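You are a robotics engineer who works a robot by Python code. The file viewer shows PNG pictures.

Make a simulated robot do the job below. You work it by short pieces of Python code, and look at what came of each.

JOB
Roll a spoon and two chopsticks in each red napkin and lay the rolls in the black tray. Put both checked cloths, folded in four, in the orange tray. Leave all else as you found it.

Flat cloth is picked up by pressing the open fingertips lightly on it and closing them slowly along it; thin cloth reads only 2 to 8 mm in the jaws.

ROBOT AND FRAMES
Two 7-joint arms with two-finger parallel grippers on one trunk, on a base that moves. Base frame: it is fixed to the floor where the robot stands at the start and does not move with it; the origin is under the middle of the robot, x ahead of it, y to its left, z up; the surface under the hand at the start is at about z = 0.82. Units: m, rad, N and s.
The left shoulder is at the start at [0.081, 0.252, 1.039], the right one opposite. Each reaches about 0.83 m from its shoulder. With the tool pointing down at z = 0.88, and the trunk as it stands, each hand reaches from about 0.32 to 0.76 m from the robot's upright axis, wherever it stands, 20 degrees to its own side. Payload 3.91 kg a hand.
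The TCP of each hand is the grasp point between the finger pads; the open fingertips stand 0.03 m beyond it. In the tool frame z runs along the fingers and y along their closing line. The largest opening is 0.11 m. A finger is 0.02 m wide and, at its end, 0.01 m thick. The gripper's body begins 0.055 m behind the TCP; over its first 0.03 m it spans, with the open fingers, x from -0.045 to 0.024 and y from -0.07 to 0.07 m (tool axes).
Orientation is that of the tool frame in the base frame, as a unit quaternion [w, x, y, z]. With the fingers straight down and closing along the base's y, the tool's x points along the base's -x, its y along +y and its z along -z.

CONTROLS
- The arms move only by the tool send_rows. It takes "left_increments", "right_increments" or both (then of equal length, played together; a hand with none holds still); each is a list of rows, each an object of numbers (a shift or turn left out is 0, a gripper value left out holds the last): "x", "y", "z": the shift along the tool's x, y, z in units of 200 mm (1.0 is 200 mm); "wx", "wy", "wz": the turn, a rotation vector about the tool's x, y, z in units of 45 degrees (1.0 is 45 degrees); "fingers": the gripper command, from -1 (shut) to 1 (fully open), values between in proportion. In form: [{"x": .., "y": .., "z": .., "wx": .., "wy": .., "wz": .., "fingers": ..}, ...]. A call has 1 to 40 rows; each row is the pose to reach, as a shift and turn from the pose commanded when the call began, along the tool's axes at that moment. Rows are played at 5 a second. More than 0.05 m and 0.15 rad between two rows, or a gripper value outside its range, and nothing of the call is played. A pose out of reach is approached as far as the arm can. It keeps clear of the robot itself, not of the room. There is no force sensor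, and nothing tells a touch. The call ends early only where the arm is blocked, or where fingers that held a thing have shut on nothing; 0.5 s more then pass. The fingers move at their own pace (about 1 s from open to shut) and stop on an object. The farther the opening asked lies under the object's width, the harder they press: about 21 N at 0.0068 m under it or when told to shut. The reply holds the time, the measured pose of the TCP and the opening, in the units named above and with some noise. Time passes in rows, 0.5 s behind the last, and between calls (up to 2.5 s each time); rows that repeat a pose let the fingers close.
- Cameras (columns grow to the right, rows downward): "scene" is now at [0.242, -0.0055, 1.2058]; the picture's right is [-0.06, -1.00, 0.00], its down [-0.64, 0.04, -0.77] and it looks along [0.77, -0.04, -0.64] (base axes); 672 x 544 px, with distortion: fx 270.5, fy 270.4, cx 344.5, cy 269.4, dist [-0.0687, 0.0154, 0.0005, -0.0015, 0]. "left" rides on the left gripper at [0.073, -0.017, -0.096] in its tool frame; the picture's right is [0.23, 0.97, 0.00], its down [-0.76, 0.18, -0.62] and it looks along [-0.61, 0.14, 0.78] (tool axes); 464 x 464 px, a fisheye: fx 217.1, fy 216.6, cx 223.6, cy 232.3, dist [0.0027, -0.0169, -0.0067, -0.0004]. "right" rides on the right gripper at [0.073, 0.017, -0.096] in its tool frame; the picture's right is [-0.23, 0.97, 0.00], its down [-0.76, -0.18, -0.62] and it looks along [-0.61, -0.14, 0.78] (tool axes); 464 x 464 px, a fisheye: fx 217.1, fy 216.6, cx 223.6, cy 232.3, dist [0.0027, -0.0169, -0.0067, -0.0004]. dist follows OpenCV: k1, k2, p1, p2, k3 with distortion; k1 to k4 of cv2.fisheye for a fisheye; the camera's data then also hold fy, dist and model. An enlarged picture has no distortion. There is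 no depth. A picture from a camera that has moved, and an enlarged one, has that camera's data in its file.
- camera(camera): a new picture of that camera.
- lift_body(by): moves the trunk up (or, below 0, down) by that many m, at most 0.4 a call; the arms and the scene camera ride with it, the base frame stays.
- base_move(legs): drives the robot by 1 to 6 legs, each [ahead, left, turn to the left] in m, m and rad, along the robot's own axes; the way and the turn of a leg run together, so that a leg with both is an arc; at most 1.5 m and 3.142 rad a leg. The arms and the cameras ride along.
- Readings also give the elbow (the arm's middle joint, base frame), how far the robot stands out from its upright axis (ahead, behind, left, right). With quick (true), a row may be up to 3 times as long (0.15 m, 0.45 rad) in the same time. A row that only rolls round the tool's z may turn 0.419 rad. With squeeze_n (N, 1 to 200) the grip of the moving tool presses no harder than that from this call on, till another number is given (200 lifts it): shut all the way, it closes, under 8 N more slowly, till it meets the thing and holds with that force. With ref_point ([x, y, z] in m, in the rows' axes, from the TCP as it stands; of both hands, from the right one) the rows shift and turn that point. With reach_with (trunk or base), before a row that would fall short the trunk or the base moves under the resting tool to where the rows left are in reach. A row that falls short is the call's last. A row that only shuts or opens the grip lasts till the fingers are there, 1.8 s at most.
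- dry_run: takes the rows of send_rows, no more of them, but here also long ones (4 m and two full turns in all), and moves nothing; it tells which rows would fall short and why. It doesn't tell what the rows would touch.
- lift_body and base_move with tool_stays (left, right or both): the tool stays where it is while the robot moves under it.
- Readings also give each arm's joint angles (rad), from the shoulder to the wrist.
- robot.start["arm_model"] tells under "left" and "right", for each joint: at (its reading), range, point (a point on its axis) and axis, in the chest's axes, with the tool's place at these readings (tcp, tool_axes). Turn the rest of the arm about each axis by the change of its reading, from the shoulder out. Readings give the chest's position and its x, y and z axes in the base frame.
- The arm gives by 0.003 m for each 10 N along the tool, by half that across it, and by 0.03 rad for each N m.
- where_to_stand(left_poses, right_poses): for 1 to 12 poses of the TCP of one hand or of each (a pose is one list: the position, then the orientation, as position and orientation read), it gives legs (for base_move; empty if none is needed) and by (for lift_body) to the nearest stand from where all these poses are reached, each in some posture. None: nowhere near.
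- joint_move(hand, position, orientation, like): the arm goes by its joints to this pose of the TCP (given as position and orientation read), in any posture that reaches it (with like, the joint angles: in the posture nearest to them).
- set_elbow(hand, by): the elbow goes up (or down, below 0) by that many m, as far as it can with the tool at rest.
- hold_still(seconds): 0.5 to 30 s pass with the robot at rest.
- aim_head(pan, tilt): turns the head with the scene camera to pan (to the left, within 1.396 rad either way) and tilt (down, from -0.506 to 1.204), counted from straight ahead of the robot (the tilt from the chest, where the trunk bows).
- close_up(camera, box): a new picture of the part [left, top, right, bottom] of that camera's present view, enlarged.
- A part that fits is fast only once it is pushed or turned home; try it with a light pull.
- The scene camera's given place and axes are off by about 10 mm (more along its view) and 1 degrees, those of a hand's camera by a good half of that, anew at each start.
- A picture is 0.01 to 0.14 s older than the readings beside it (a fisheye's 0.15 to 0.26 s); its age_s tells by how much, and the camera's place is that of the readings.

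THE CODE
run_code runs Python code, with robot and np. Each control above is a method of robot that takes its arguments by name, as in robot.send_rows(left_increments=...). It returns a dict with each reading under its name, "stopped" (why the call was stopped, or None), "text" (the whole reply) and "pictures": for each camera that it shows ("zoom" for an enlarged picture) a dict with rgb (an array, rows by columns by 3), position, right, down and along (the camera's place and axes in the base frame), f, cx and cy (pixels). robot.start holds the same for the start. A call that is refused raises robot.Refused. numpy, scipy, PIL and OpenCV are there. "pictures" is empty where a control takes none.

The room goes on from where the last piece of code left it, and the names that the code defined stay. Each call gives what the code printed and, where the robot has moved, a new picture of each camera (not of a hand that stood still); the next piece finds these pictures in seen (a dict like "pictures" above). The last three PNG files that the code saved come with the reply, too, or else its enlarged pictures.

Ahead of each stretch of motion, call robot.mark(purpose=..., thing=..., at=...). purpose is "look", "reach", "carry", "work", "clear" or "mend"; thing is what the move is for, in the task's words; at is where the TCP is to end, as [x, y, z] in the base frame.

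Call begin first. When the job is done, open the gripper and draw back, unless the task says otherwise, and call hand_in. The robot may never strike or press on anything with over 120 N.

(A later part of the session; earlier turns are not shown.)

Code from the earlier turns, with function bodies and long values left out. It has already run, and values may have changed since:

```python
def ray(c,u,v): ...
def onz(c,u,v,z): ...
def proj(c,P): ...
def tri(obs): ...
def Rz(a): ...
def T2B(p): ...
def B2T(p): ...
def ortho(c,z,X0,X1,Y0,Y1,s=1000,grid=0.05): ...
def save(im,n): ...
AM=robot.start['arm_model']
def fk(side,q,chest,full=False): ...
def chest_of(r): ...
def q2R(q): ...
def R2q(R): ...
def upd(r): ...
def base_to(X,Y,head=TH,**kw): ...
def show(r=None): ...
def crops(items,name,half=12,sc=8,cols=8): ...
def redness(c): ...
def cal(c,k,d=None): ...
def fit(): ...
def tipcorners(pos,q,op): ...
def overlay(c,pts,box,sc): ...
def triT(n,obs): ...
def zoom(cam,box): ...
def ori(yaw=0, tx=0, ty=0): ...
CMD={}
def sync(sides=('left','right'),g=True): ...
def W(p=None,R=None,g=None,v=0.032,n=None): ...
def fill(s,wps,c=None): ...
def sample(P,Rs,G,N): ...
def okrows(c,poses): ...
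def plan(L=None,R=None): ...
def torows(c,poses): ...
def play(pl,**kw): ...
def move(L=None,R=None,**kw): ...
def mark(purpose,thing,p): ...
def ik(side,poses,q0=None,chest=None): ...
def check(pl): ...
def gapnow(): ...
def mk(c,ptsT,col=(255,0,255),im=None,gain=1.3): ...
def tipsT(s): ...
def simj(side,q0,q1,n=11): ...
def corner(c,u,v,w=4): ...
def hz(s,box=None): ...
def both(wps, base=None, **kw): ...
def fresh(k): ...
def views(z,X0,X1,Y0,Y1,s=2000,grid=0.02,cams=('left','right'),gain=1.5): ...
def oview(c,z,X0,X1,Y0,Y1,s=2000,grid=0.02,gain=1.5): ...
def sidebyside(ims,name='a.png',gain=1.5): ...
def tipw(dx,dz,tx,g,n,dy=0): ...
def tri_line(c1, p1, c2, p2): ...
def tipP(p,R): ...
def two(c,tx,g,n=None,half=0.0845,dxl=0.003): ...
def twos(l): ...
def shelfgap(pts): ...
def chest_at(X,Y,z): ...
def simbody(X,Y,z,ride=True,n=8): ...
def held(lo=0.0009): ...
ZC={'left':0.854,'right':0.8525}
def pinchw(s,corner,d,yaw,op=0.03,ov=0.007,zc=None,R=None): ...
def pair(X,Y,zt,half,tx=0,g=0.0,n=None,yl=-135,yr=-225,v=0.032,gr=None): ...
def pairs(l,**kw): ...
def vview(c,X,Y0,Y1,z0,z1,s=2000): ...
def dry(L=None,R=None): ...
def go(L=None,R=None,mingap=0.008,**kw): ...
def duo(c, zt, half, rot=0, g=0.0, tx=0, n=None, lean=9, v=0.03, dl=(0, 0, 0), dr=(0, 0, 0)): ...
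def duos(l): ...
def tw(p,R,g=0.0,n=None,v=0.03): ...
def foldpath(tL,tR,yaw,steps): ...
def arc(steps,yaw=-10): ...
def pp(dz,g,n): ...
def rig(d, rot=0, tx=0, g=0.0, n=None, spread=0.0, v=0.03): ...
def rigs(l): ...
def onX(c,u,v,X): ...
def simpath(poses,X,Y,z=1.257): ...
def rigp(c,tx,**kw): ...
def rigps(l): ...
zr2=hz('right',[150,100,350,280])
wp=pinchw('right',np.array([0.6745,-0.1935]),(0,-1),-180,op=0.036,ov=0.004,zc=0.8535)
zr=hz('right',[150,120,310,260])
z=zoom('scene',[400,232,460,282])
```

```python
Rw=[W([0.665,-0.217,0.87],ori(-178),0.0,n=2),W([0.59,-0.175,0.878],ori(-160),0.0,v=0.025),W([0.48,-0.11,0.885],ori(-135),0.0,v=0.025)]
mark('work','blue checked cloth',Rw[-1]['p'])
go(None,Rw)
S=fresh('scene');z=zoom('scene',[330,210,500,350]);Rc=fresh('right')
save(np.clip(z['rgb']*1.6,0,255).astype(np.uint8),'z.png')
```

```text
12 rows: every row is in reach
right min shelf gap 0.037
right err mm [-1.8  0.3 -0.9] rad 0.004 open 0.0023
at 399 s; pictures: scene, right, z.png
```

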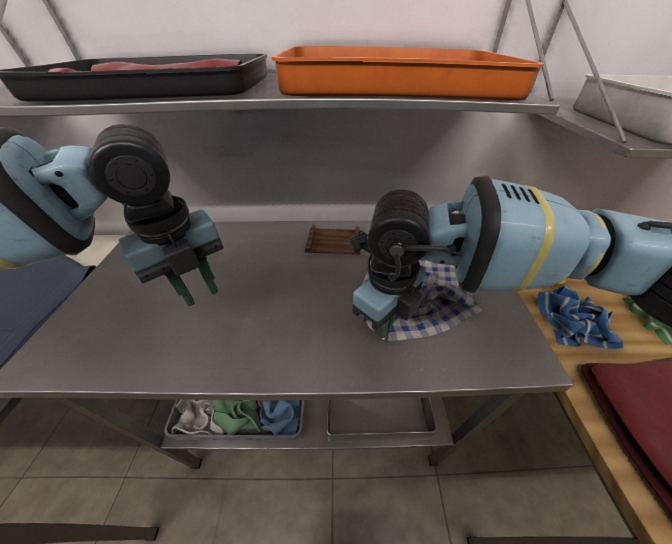

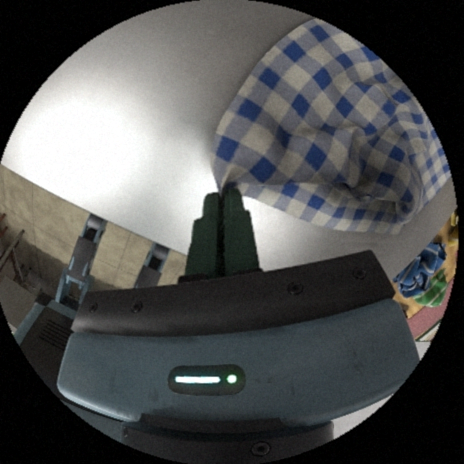

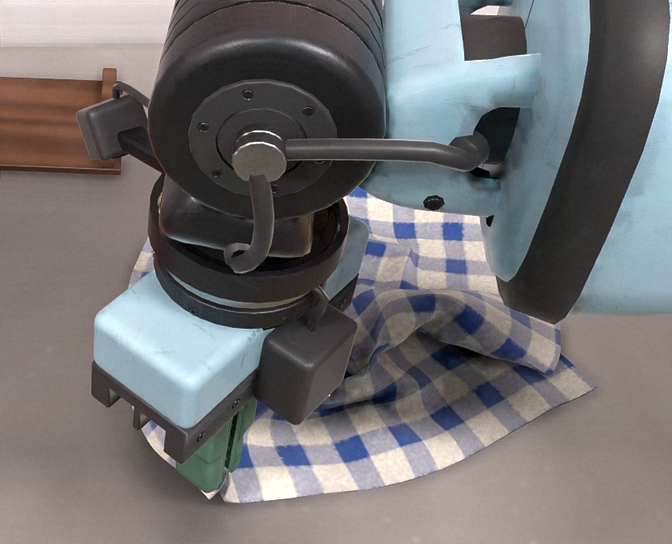

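```python
Lc=fresh('left')
sidebyside([oview(c,0.824,0.42,0.86,-0.44,0.0,1400,0.04,1.0) for c in (S,Rc,Lc)],'b.png',1.6)
zl=zoom('left',[330,215,460,345]);save(np.clip(zl['rgb']*1.7,0,255).astype(np.uint8),'d.png')
print(B2T(onz(z,597,388,0.823)).round(3))
```

```text
[ 0.547 -0.328  0.823]
at 399 s; pictures: b.png, d.png
```

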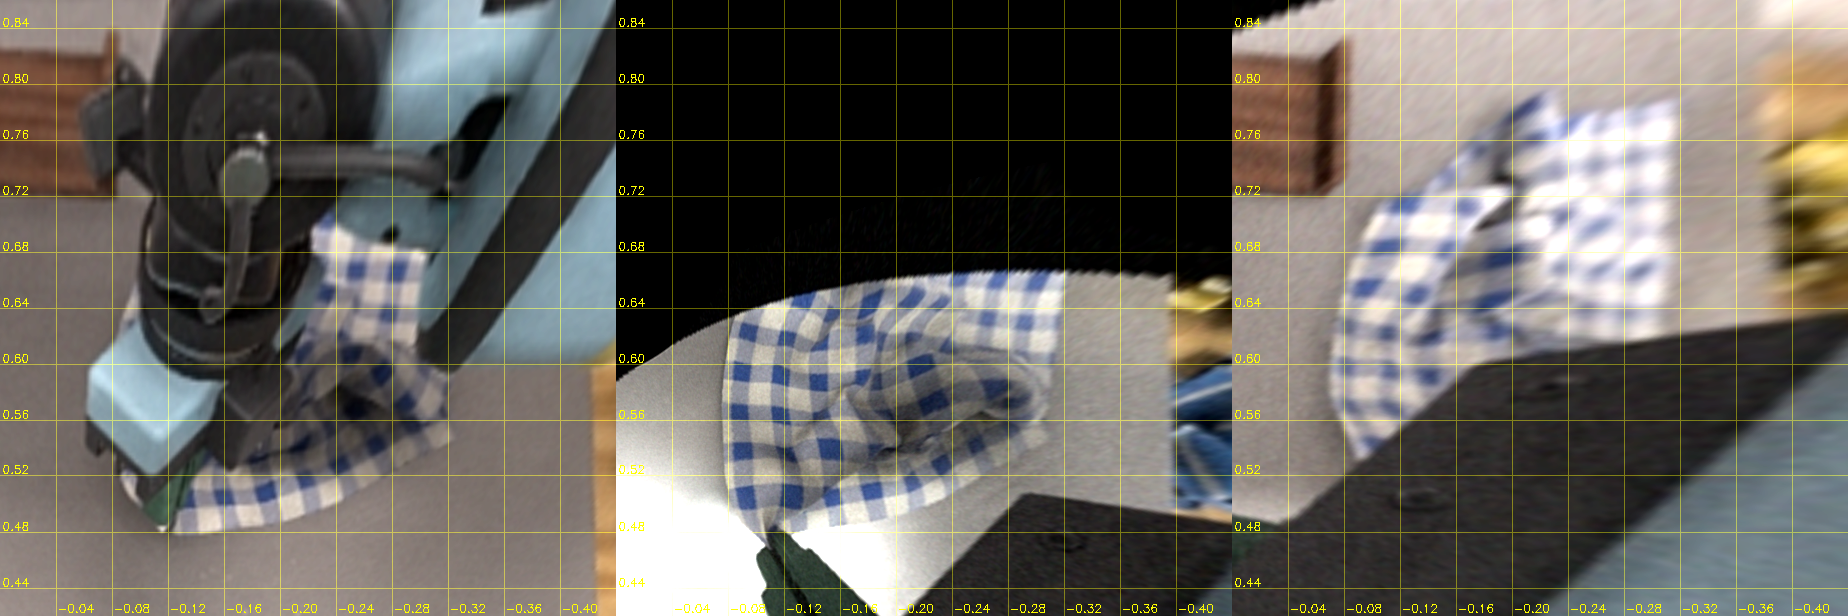

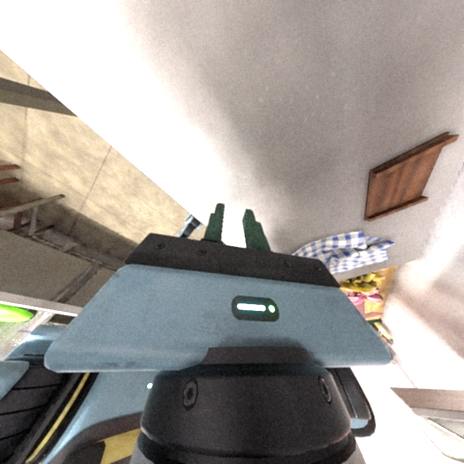

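```python
Rw=[W([0.44,-0.10,0.885],ori(-140),0.0,v=0.025),W([0.375,-0.03,0.89],ori(-150),0.0,v=0.025)]
mark('work','blue checked cloth',Rw[-1]['p'])
go(None,Rw)
S=fresh('scene');Rc=fresh('right');Lc=fresh('left')
sidebyside([oview(c,0.824,0.36,0.76,-0.32,0.10,1400,0.04,1.0) for c in (S,Rc,Lc)],'b.png',1.6)
```

```text
6 rows: every row is in reach
right min shelf gap 0.116
right err mm [-1.4  0.2 -0.3] rad 0.006 open 0.0023
at 401 s; pictures: scene, right, b.png
```

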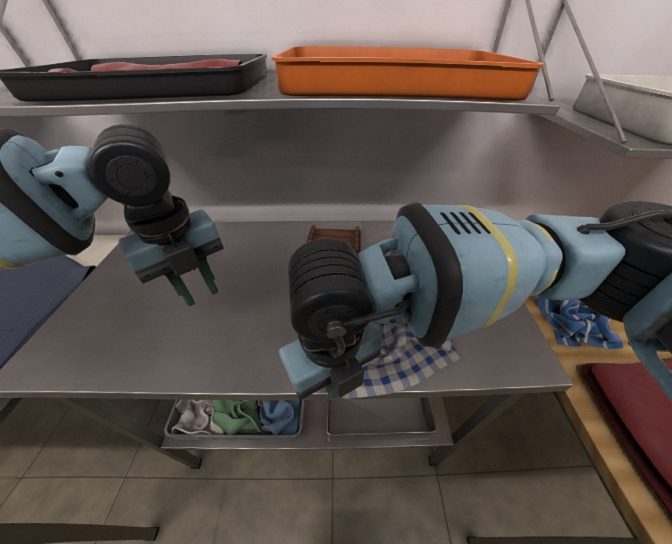

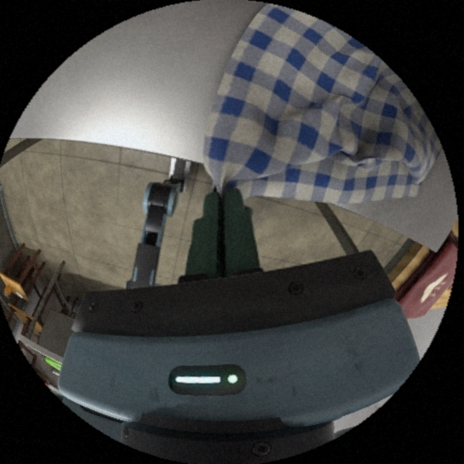

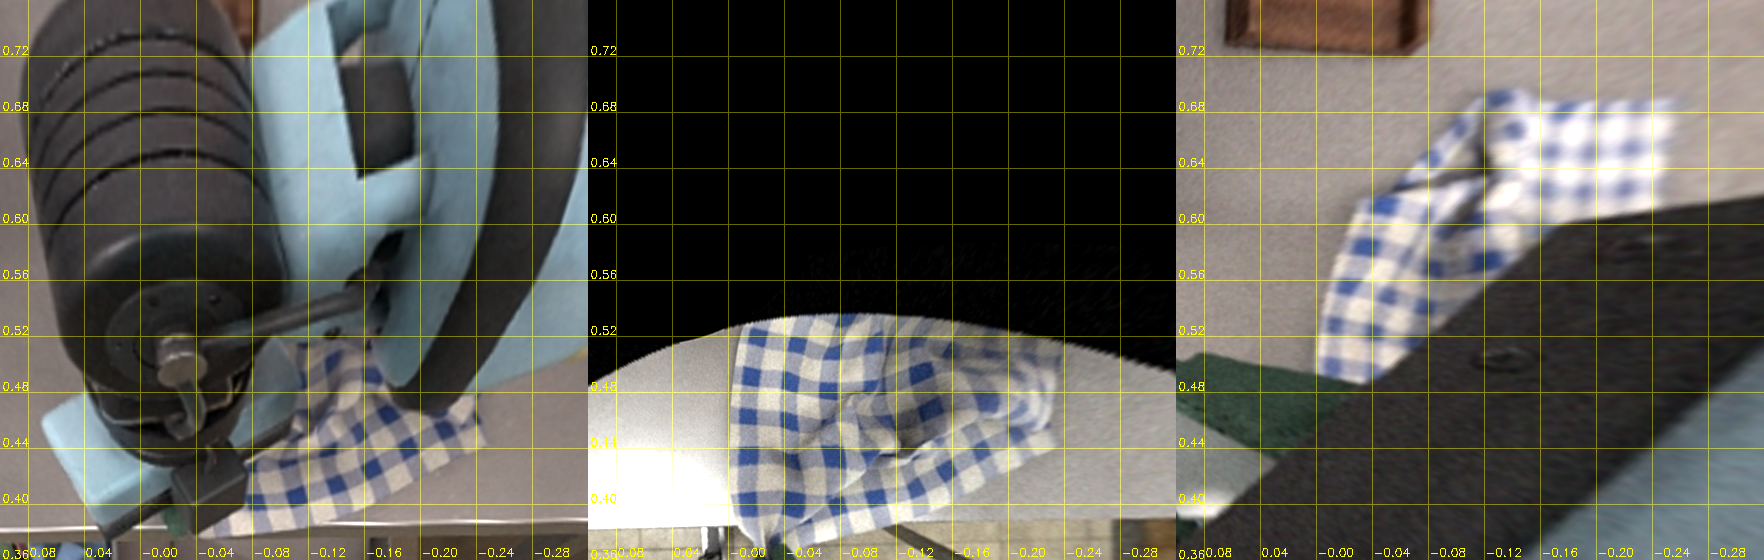

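```python
uv=proj(Lc,T2B(np.array([[0.62,-0.06,0.825]])))[0];print(uv)
u,v=uv.round().astype(int).tolist()
zl=zoom('left',[u-36,v-36,u+36,v+36])
sidebyside([zl['rgb'],oview(zl,0.824,0.52,0.72,-0.16,0.04,2400,0.02,1.0)],'d.png',1.3)
```

```text
[370.9116 240.0566]
at 401 s; pictures: d.png
```

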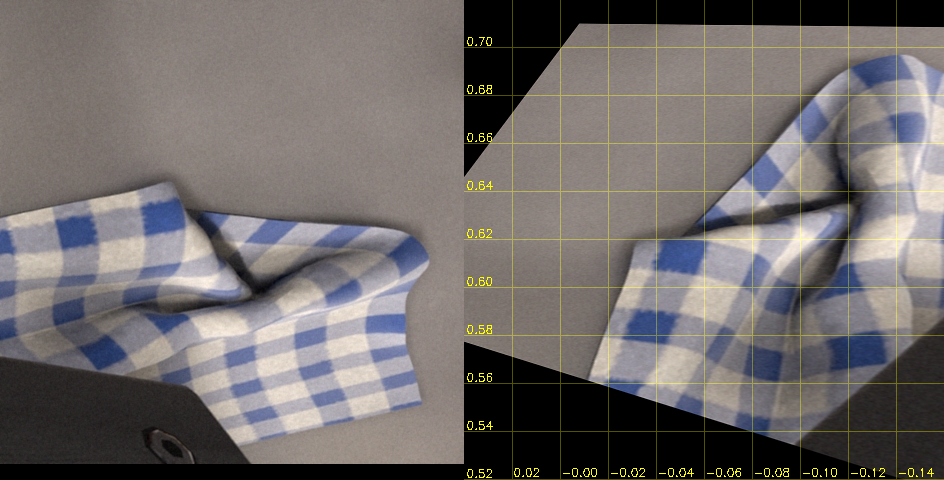

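```python
Rw=[W([0.40,0.015,0.878],ori(-168),0.0,v=0.025),W([0.418,0.04,0.858],ori(-178),0.0,v=0.02),W([0.418,0.048,0.856],ori(-178),0.036,n=3),W([0.418,0.048,0.858],ori(-178),0.038,n=1),W([0.42,0.04,0.90],ori(-178),0.036,n=2),W([0.43,-0.10,0.91],ori(-165),0.036)]
Lw=[W([0.48,0.23,0.95],ori(-165),0.036,n=7)]
mark('work','blue checked cloth',Rw[1]['p'])
go(Lw,Rw)
S=fresh('scene');Rc=fresh('right');Lc=fresh('left')
sidebyside([oview(c,0.824,0.36,0.72,-0.28,0.14,1450,0.04,1.0) for c in (S,Rc,Lc)],'b.png',1.5)
```

```text
16 rows: every row is in reach
left min shelf gap 0.071
right min shelf gap 0.117
left err mm [ 0.5  0.3 -0.9] rad 0.009 open 0.0364
right err mm [-1.2  0.8 -0.4] rad 0.003 open 0.0364
at 405 s; pictures: scene, right, left, b.png
```

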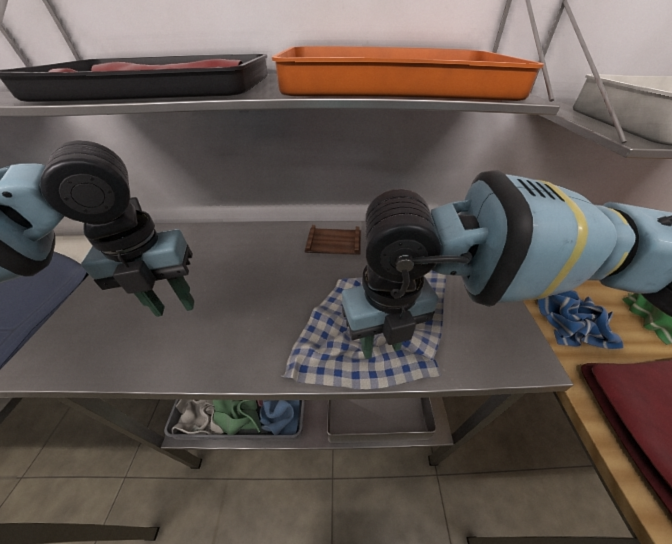

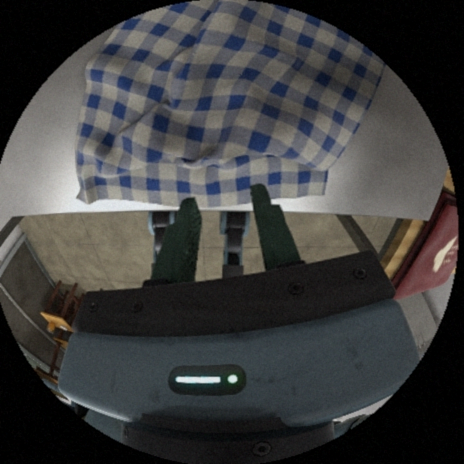

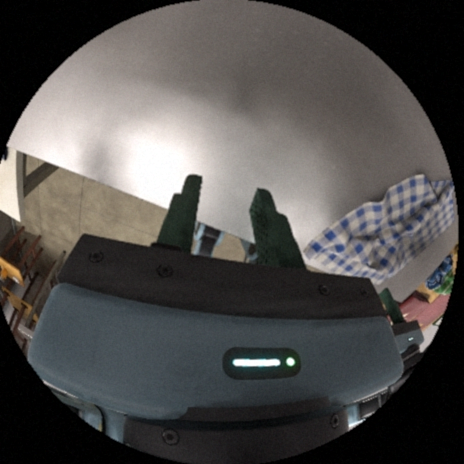

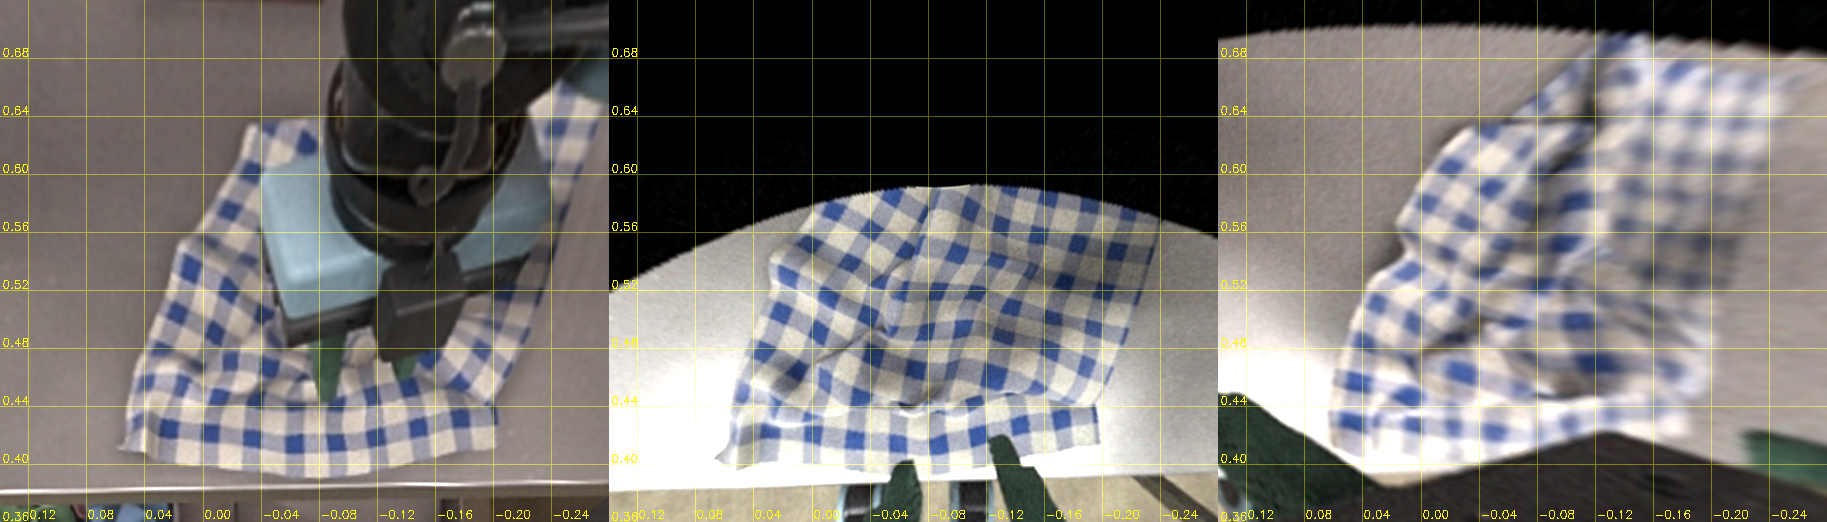

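```python
z1=zoom('scene',[265,335,345,400]);z2=zoom('scene',[385,335,465,400])
r1=zoom('right',[60,140,150,230]);r2=zoom('right',[255,120,365,230])
sidebyside([z1['rgb'],z2['rgb']],'a.png',1.4)
sidebyside([oview(z1,0.824,0.375,0.485,-0.02,0.09,4000,0.01,1.0),oview(r1,0.824,0.375,0.485,-0.02,0.09,4000,0.01,1.0),oview(z2,0.824,0.375,0.485,-0.23,-0.12,4000,0.01,1.0),oview(r2,0.824,0.375,0.485,-0.23,-0.12,4000,0.01,1.0)],'b.png',1.4)
```

```text
at 405 s; pictures: a.png, b.png
```

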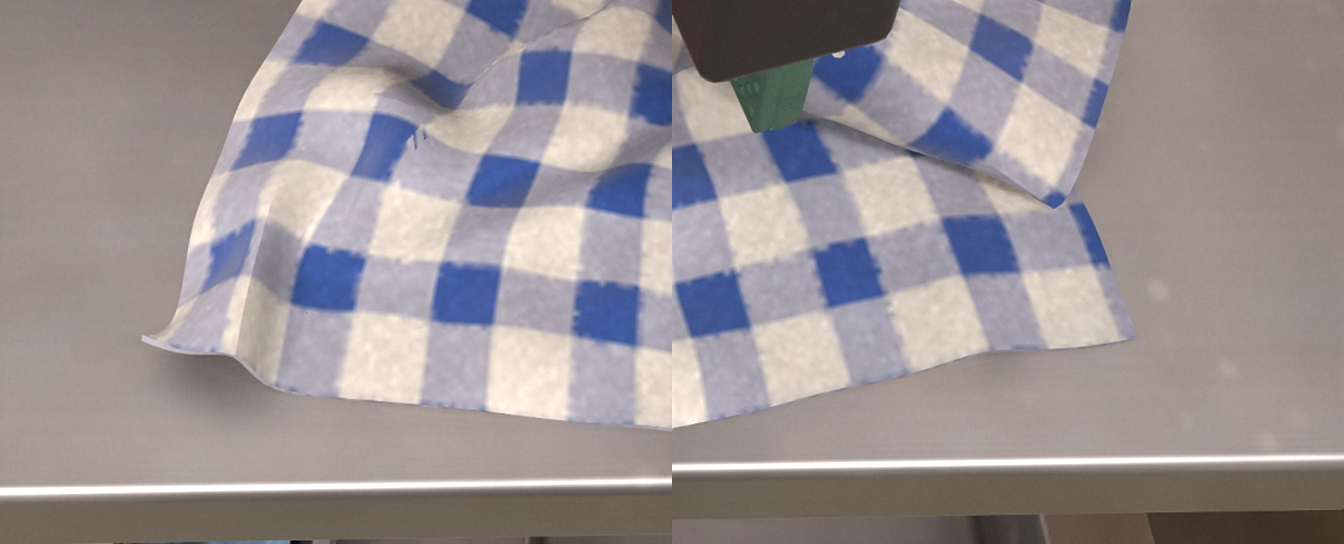

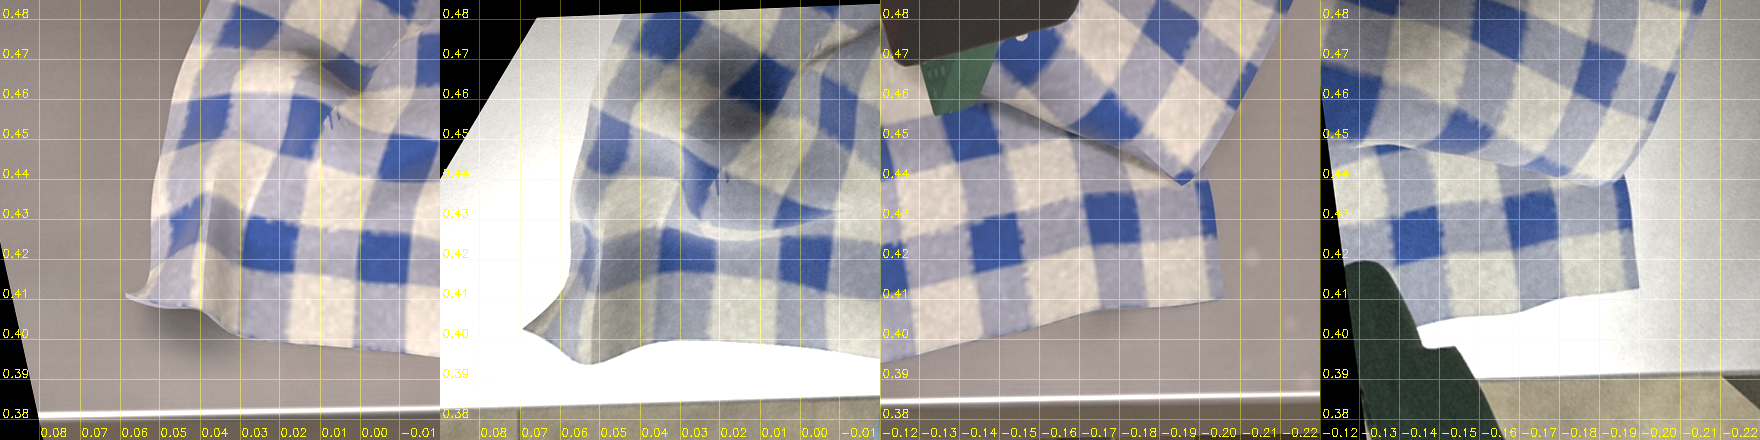

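```python
seq=[(0.45,-0.05,1.15,0.095,0),(0.41,-0.04,1.15,0.095,6),(0.362,-0.04,1.11,0.095,0),(0.36,-0.04,1.0,0.095,0),(0.44,-0.04,0.93,0.095,12),(0.56,-0.04,0.912,0.095,25),(0.69,-0.04,0.90,0.095,32),(0.58,-0.04,0.93,0.095,15),(0.44,-0.04,0.83,0.095,0)]
Lw,Rw=pairs(seq,yl=-180,yr=-180)
for s,o in(('left',Lw),('right',Rw)):
    for x in ik(s,o): print(s,x[0].round(2),round(x[1],4),round(shelfgap(x[2]),3))
print(AM['left']['range'],AM['right']['range'])
mark('reach','blue checked cloth',[0.418,-0.178,0.852])
go([W([0.44,0.12,0.91],ori(-175),0.036),W([0.416,0.042,0.882],ori(-180),0.036)],[W([0.425,-0.15,0.895],ori(-168),0.036,n=3),W([0.418,-0.176,0.878],ori(-170),0.036,n=3)])
zl=hz('left',[140,100,330,260]);zr=hz('right',[130,110,320,270])
sidebyside([zl['rgb'],oview(zl,0.824,0.375,0.485,-0.02,0.09,4000,0.01,1.0),zr['rgb'],oview(zr,0.824,0.375,0.485,-0.23,-0.12,4000,0.01,1.0)],'b.png',1.4)
```

```text
left [ 2.53  0.36 -1.27  1.53  1.99 -2.01 -1.82] 0.0002 0.157
left [ 2.56  0.45 -1.24  1.77  2.01 -1.96 -1.68] 0.0001 0.205
left [ 2.5   0.48 -1.23  1.94  2.12 -1.9  -1.53] 0.0 0.2
left [ 2.32  0.54 -1.35  2.16  1.91 -1.74 -1.48] 0.0 0.176
left [ 2.2   0.55 -1.49  2.12  1.5  -1.64 -1.58] 0.0001 0.157
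left [ 2.15  0.51 -1.56  1.87  1.19 -1.5  -1.78] 0.0 0.105
left [ 2.1   0.37 -1.57  1.4   1.08 -1.29 -2.04] 0.0 0.031
left [ 2.16  0.44 -1.49  1.62  1.38 -1.58 -1.97] 0.0 0.043
left [ 1.97  0.53 -1.54  1.97  1.45 -1.58 -1.71] 0.0 0.155
right [ 2.55  0.43 -1.3   1.59 -1.12  1.99  1.32] 0.0 0.145
right [ 2.59  0.46 -1.27  1.79 -1.1   1.93  1.47] 0.0001 0.163
right [ 2.53  0.5  -1.27  1.96 -1.    1.86  1.61] 0.0 0.158
right [ 2.36  0.55 -1.39  2.18 -1.21  1.69  1.67] 0.0 0.142
right [ 2.24  0.56 -1.54  2.14 -1.62  1.6   1.58] 0.0001 0.13
right [ 2.19  0.52 -1.61  1.89 -1.93  1.47  1.4 ] 0.0 0.11
right [ 2.13  0.38 -1.62  1.43 -2.04  1.27  1.14] 0.0 0.036
right [ 2.19  0.45 -1.54  1.65 -1.73  1.54  1.2 ] 0.0 0.049
right [ 2.01  0.54 -1.59  1.99 -1.67  1.54  1.45] 0.0 0.129
[[-1.15192, 2.96706], [-0.40143, 2.56563], [-2.56563, 2.56563], [0.03491, 2.51327], [-2.86234, 2.86234], [-2.00713, 2.00713], [-3.00197, 3.00197]] [[-1.15192, 2.96706], [-0.40143, 2.56563], [-2.56563, 2.56563], [0.03491, 2.51327], [-2.86234, 2.86234], [-2.00713, 2.00713], [-3.00197, 3.00197]]
7 rows: every row is in reach
left min shelf gap 0.098
right min shelf gap 0.119
left err mm [ 0.4 -0.5 -0.8] rad 0.006 open 0.0364
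right err mm [-1.4  0.4 -0.9] rad 0.004 open 0.0364
at 406 s; pictures: scene, right, left, b.png
```

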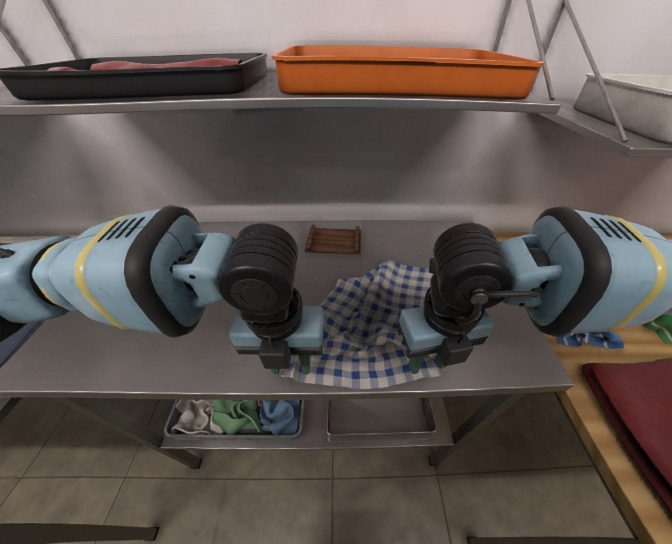

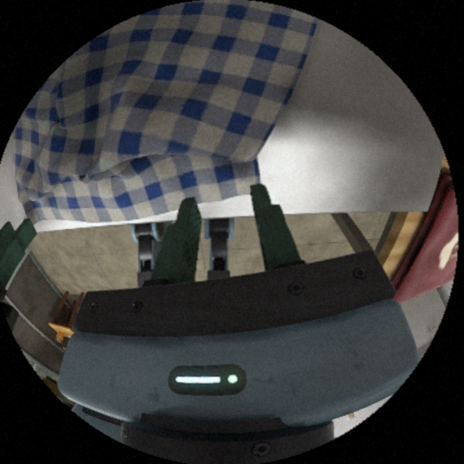

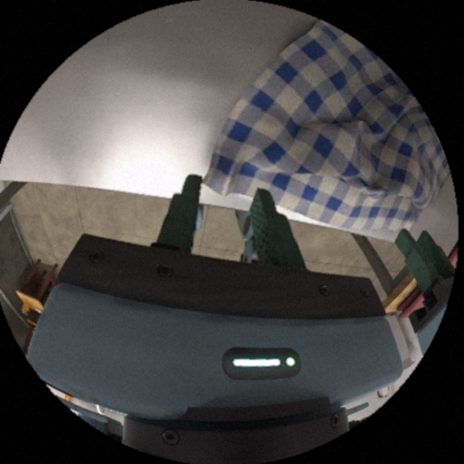

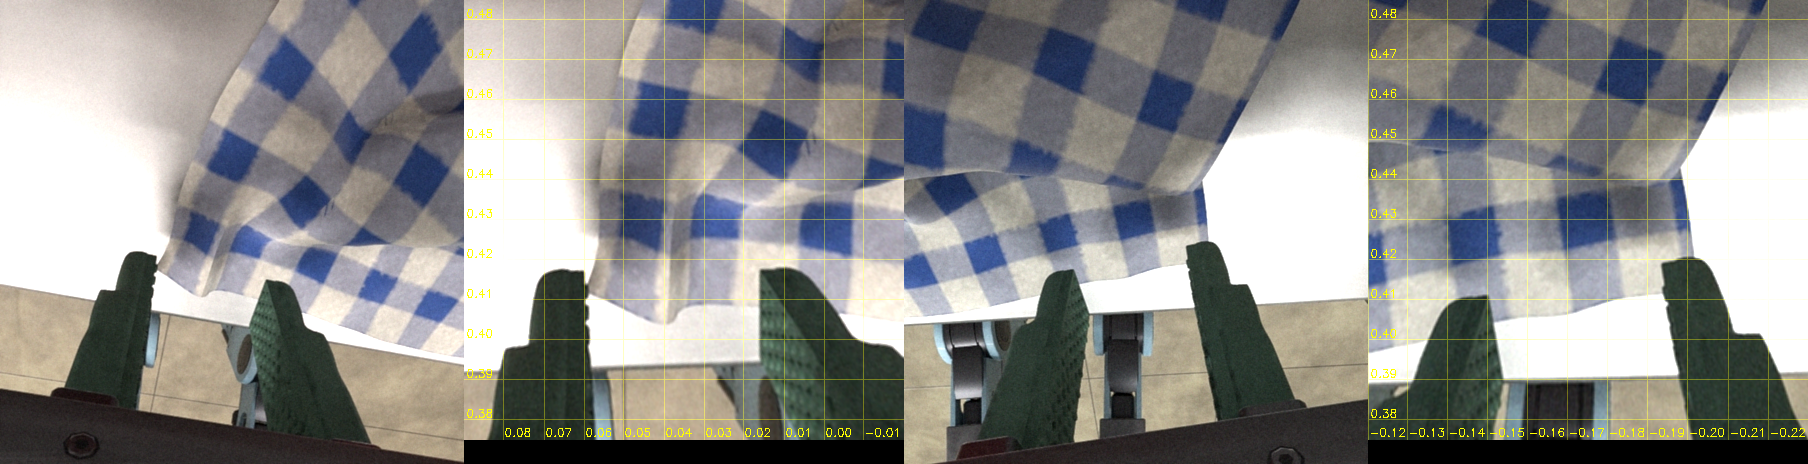

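```python
def pinche(s,corner,d,yaw,op=0.036,ov=0.004,zc=None,sh=0.014,R=None):
    d=np.r_[np.array(d,float)/np.linalg.norm(d),0];z=zc or ZC[s]
    p=np.r_[corner[:2],z]+d*(ov+op/2);R=ori(yaw) if R is None else R
    return [W(p+[0,0,0.008],R,op,n=3),W(p+[0,0,-0.002],R,op,n=2),W(p+d*sh+[0,0,-0.0018],R,0.0,n=7),W(n=1)]
Lw=pinche('left',np.array([0.4195,0.0605]),(-0.03,-1),-180);Rw=pinche('right',np.array([0.422,-0.2015]),(-0.17,0.985),-170)
go(Lw,Rw);held()
zl=hz('left',[140,100,330,260]);zr=hz('right',[130,110,320,270]);z=zoom('scene',[270,310,460,410])
sidebyside([zl['rgb'],zr['rgb'],z['rgb']],'b.png',1.4)
```

```text
13 rows: every row is in reach
left min shelf gap 0.162
right min shelf gap 0.128
left err mm [ 0.5 -0.2  2.1] rad 0.007 open 0.0056
right err mm [-1.5  0.1  2.6] rad 0.006 open 0.0059
openings [0.0056, 0.0059]
at 415 s; pictures: scene, right, left, b.png
```

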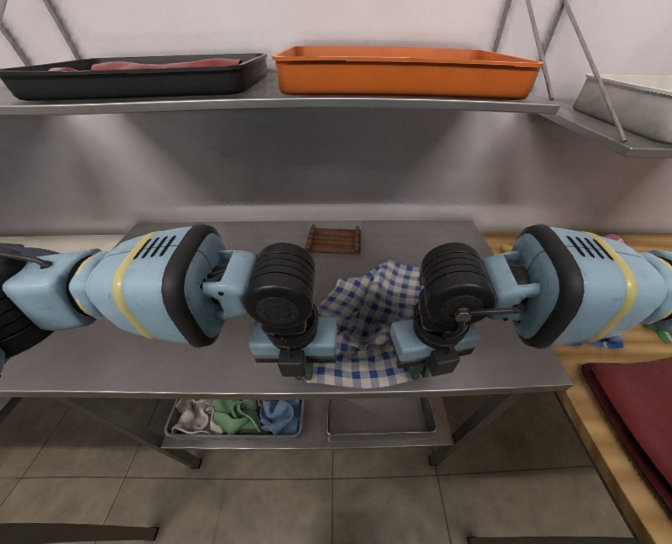

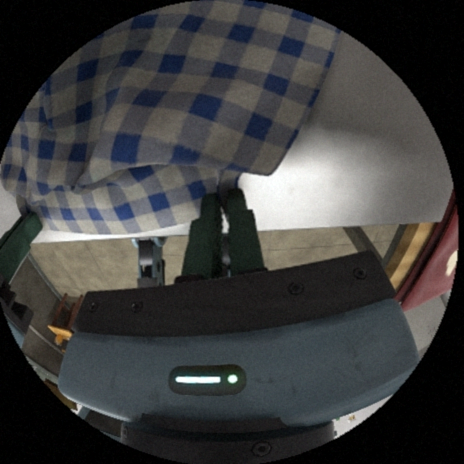

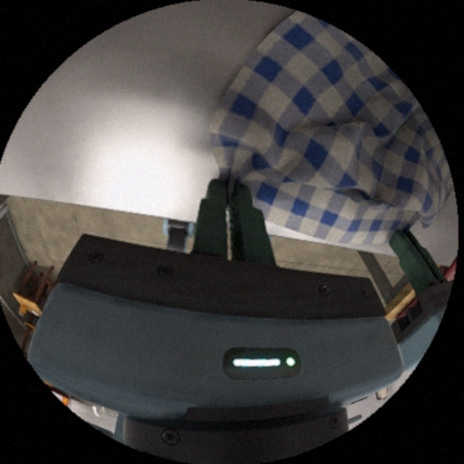

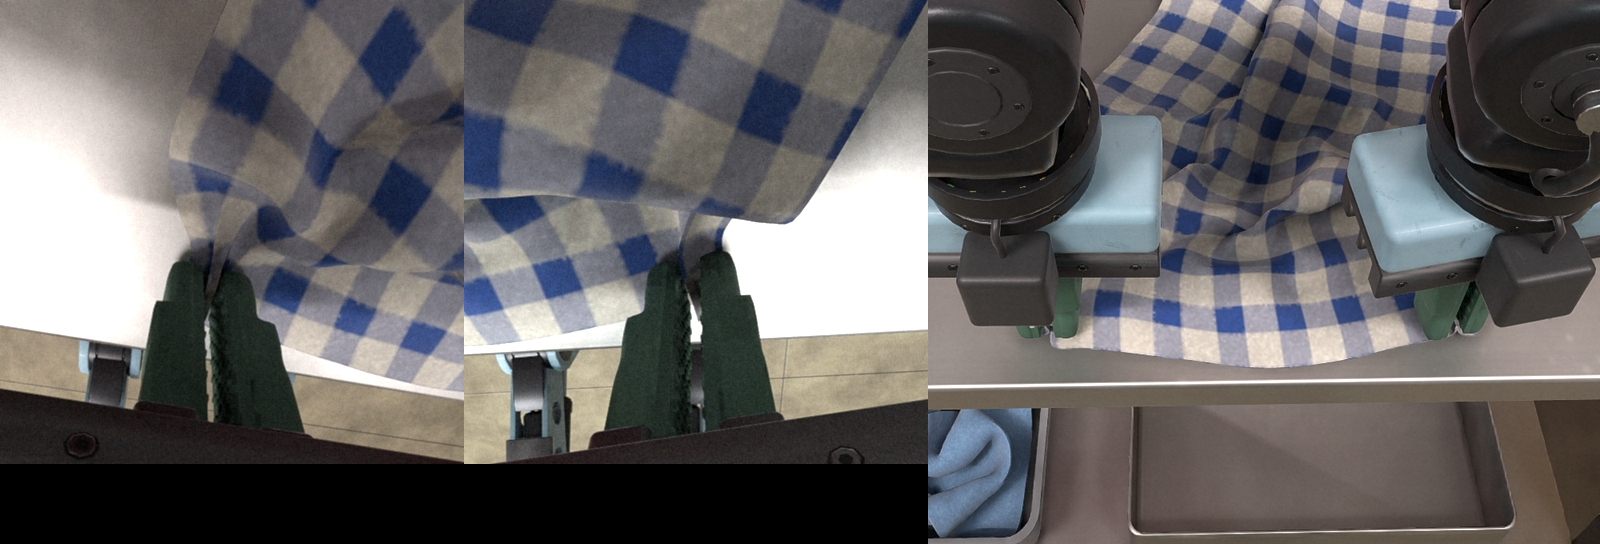

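```python
print(CMD['left']['p'],CMD['right']['p'])
Lw,Rw=pairs([(0.418,-0.0705,0.835,0.095,0,0.0,2),(0.425,-0.068,0.88,0.095,0,0.0,3)],yl=-180,yr=-177)
mark('work','blue checked cloth',[0.45,-0.14,1.18])
go(Lw,Rw);held()
zl=hz('left',[140,100,330,260]);zr=hz('right',[130,110,320,270]);z=zoom('scene',[270,280,460,410])
sidebyside([zl['rgb'],zr['rgb'],z['rgb']],'b.png',1.4)
```

```text
[0.4184 0.0245 0.8522] [ 0.4159 -0.166   0.8507]
5 rows: every row is in reach
left min shelf gap 0.143
right min shelf gap 0.121
left err mm [ 0.4  0.2 -0.5] rad 0.007 open 0.0025
right err mm [-1.   0.9  0. ] rad 0.005 open 0.0023
openings [0.0025, 0.0023]
at 416 s; pictures: scene, right, left, b.png
```

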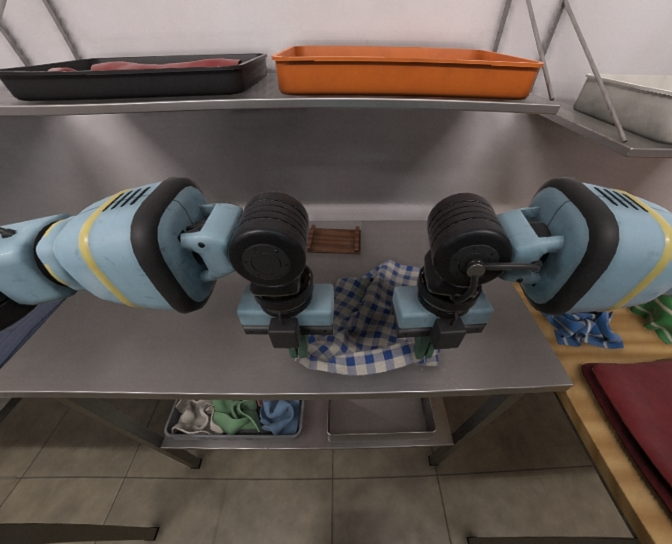

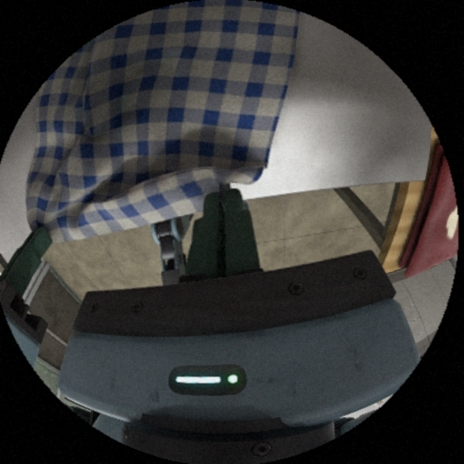

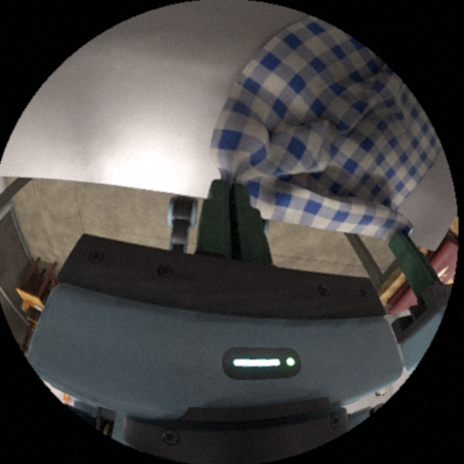

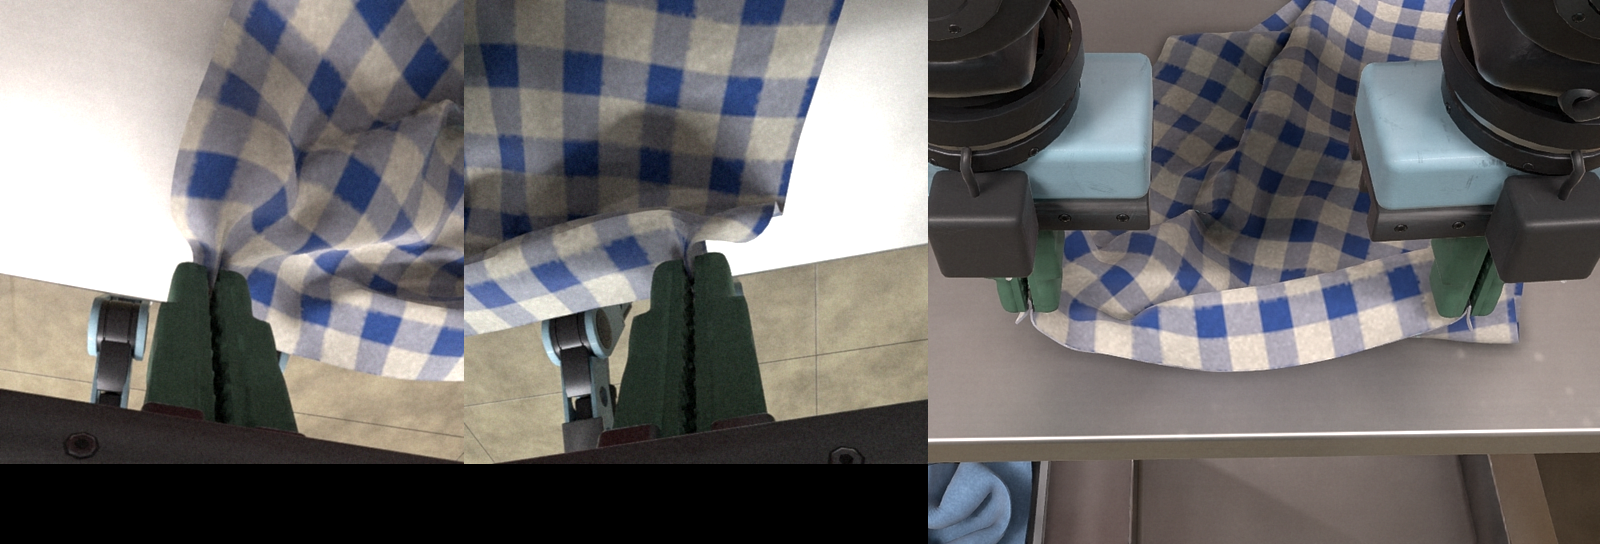

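```python
Lw,Rw=pairs([(0.455,-0.06,1.0,0.099,0),(0.45,-0.04,1.155,0.10,0)],yl=-180,yr=-180)
go(Lw,Rw);held();show()
S=fresh('scene');Lc=fresh('left');Rc=fresh('right')
```

```text
9 rows: every row is in reach
left min shelf gap 0.110
right min shelf gap 0.114
left err mm [ 0.3  0.5 -1. ] rad 0.003 open 0.0025
right err mm [-0.1  0.9 -0.8] rad 0.003 open 0.0023
openings [0.0025, 0.0023]
t 419.0 base [-0.0038 -0.0385] head 0.002 chest [ 0.0542 -0.0406  1.0996] trunk [-0.354, 0.161]
left [0.4533 0.0605 1.1855] z [ 0.  0. -1.] y [ 0. -1. -0.] open 0.0025 elb [0.339 0.321 1.257] q [2.648, 0.422, -1.431, 1.545, 2.086, -1.92, -1.89]
right [ 0.4469 -0.1391  1.1842] z [-0. -0. -1.] y [-0. -1.  0.] open 0.0023 elb [ 0.335 -0.404  1.261] q [2.67, 0.429, -1.457, 1.569, -1.03, 1.897, 1.264]
at 419 s; pictures: scene, right, left
```

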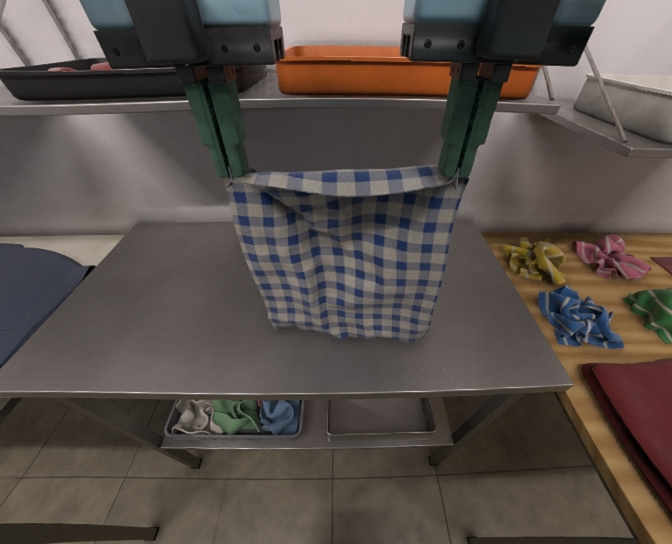

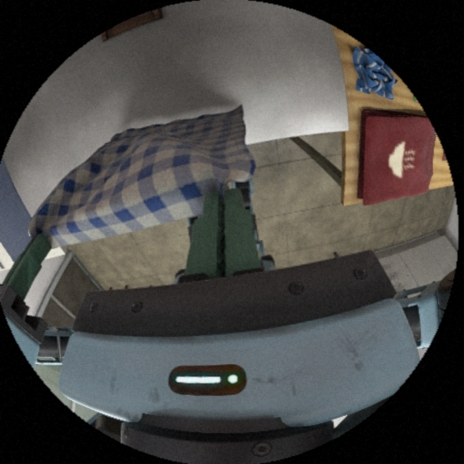

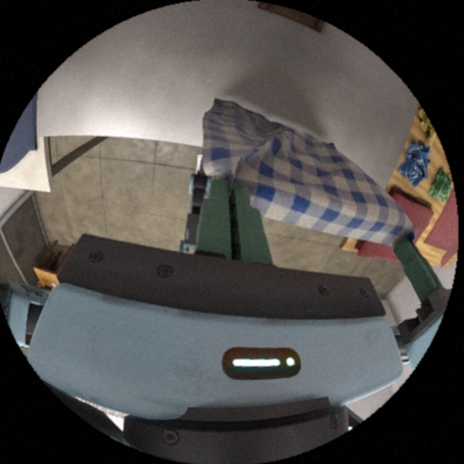

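```python
z=zoom('scene',[215,150,485,360]);save(np.clip(z['rgb']*1.4,0,255).astype(np.uint8),'z.png')
triT('bl',[(S,271,327),(Lc,216,99)]);triT('br',[(S,428,335),(Rc,242,105)])
z2=zoom('scene',[220,150,300,215]);z3=zoom('scene',[405,150,485,215]);sidebyside([z2['rgb'],z3['rgb']],'a.png',1.5)
```

```text
bl [0.4942 0.0866 0.8413] [0.0005, 0.0005]
br [ 0.4771 -0.1861  0.8458] [0.0064, 0.0064]
at 422 s; pictures: z.png, a.png
```

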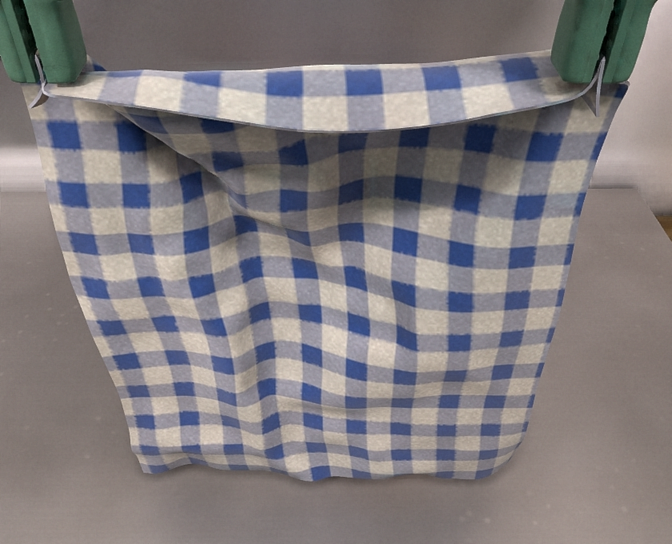

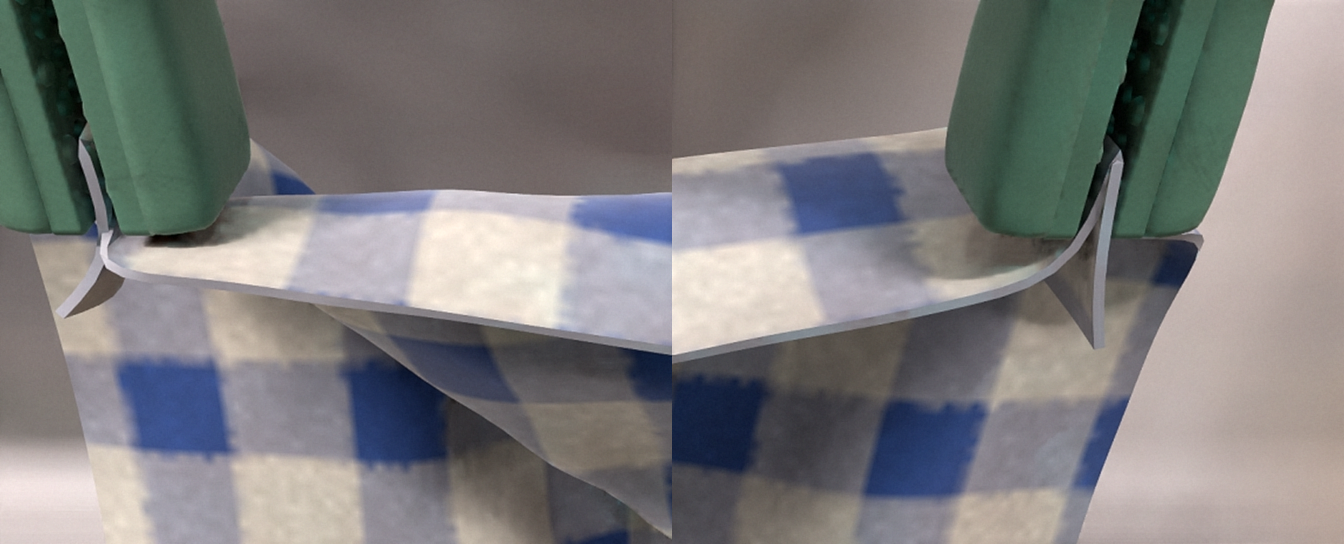

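```python
H=0.101
seq=[(0.39,-0.04,1.152,H,0),(0.338,-0.04,1.13,H,-7),(0.335,-0.04,1.07,H,-6),(0.35,-0.04,0.99,H,0),(0.44,-0.04,0.93,H,12),(0.56,-0.04,0.912,H,25),(0.665,-0.04,0.90,H,32)]
Lw,Rw=pairs(seq[:4],yl=-180,yr=-180,v=0.028)
pl=dry(Lw,Rw);check(pl)
mark('work','blue checked cloth',[0.65,-0.14,0.925])
play(pl);held()
S=fresh('scene')
```

```text
11 rows: every row is in reach
left ik err 0.0000 shelf gap min 0.173 at row 0 end q [ 2.48  0.58 -1.54  2.21  1.97 -1.57 -1.51] elbow [0.345 0.369 1.199]
right ik err 0.0000 shelf gap min 0.157 at row 10 end q [ 2.51  0.58 -1.57  2.23 -1.16  1.54  1.64] elbow [ 0.342 -0.45   1.207]
left err mm [ 0.8 -0.3 -1.8] rad 0.007 open 0.0025
right err mm [-0.5  1.  -0.5] rad 0.006 open 0.0023
openings [0.0025, 0.0023]
at 425 s; pictures: scene, right, left
```

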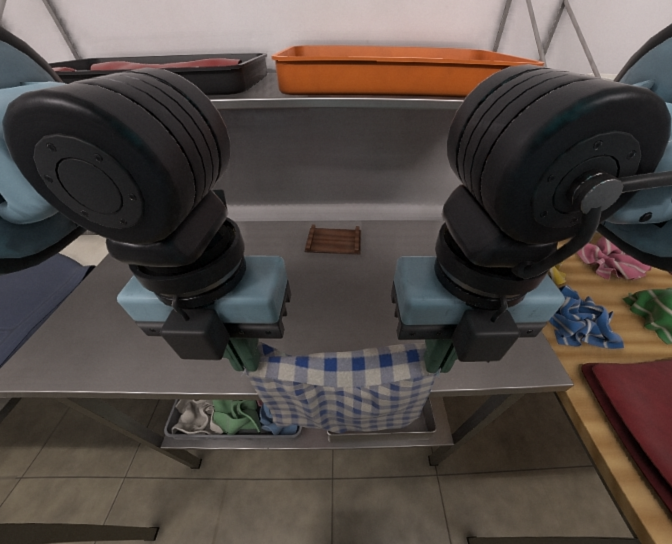

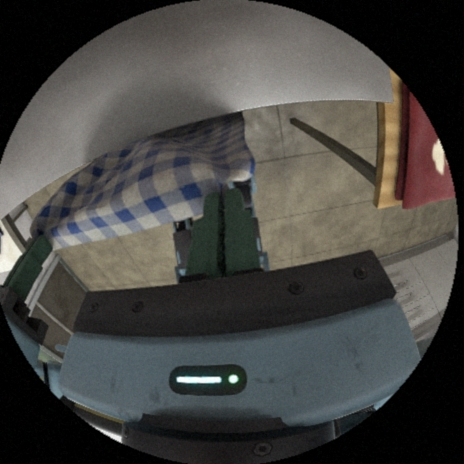

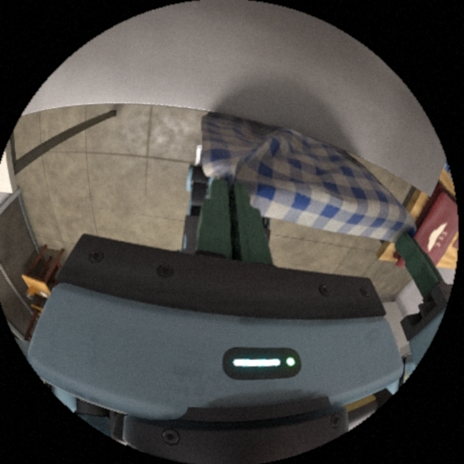

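```python
Lw,Rw=pairs(seq[4:],yl=-180,yr=-180,v=0.028)
go(Lw,Rw);held()
S=fresh('scene');z=zoom('scene',[240,230,440,410]);save(np.clip(z['rgb']*1.4,0,255).astype(np.uint8),'z.png')
save(oview(z,0.824,0.34,0.74,-0.24,0.16,2000,0.02,1.4),'b.png')
```

```text
13 rows: every row is in reach
left min shelf gap 0.047
right min shelf gap 0.052
left err mm [ 1.1 -0.2 -0.7] rad 0.005 open 0.0025
right err mm [-1.2  0.4 -2.5] rad 0.006 open 0.0023
openings [0.0025, 0.0023]
at 430 s; pictures: scene, right, left, z.png, b.png
```

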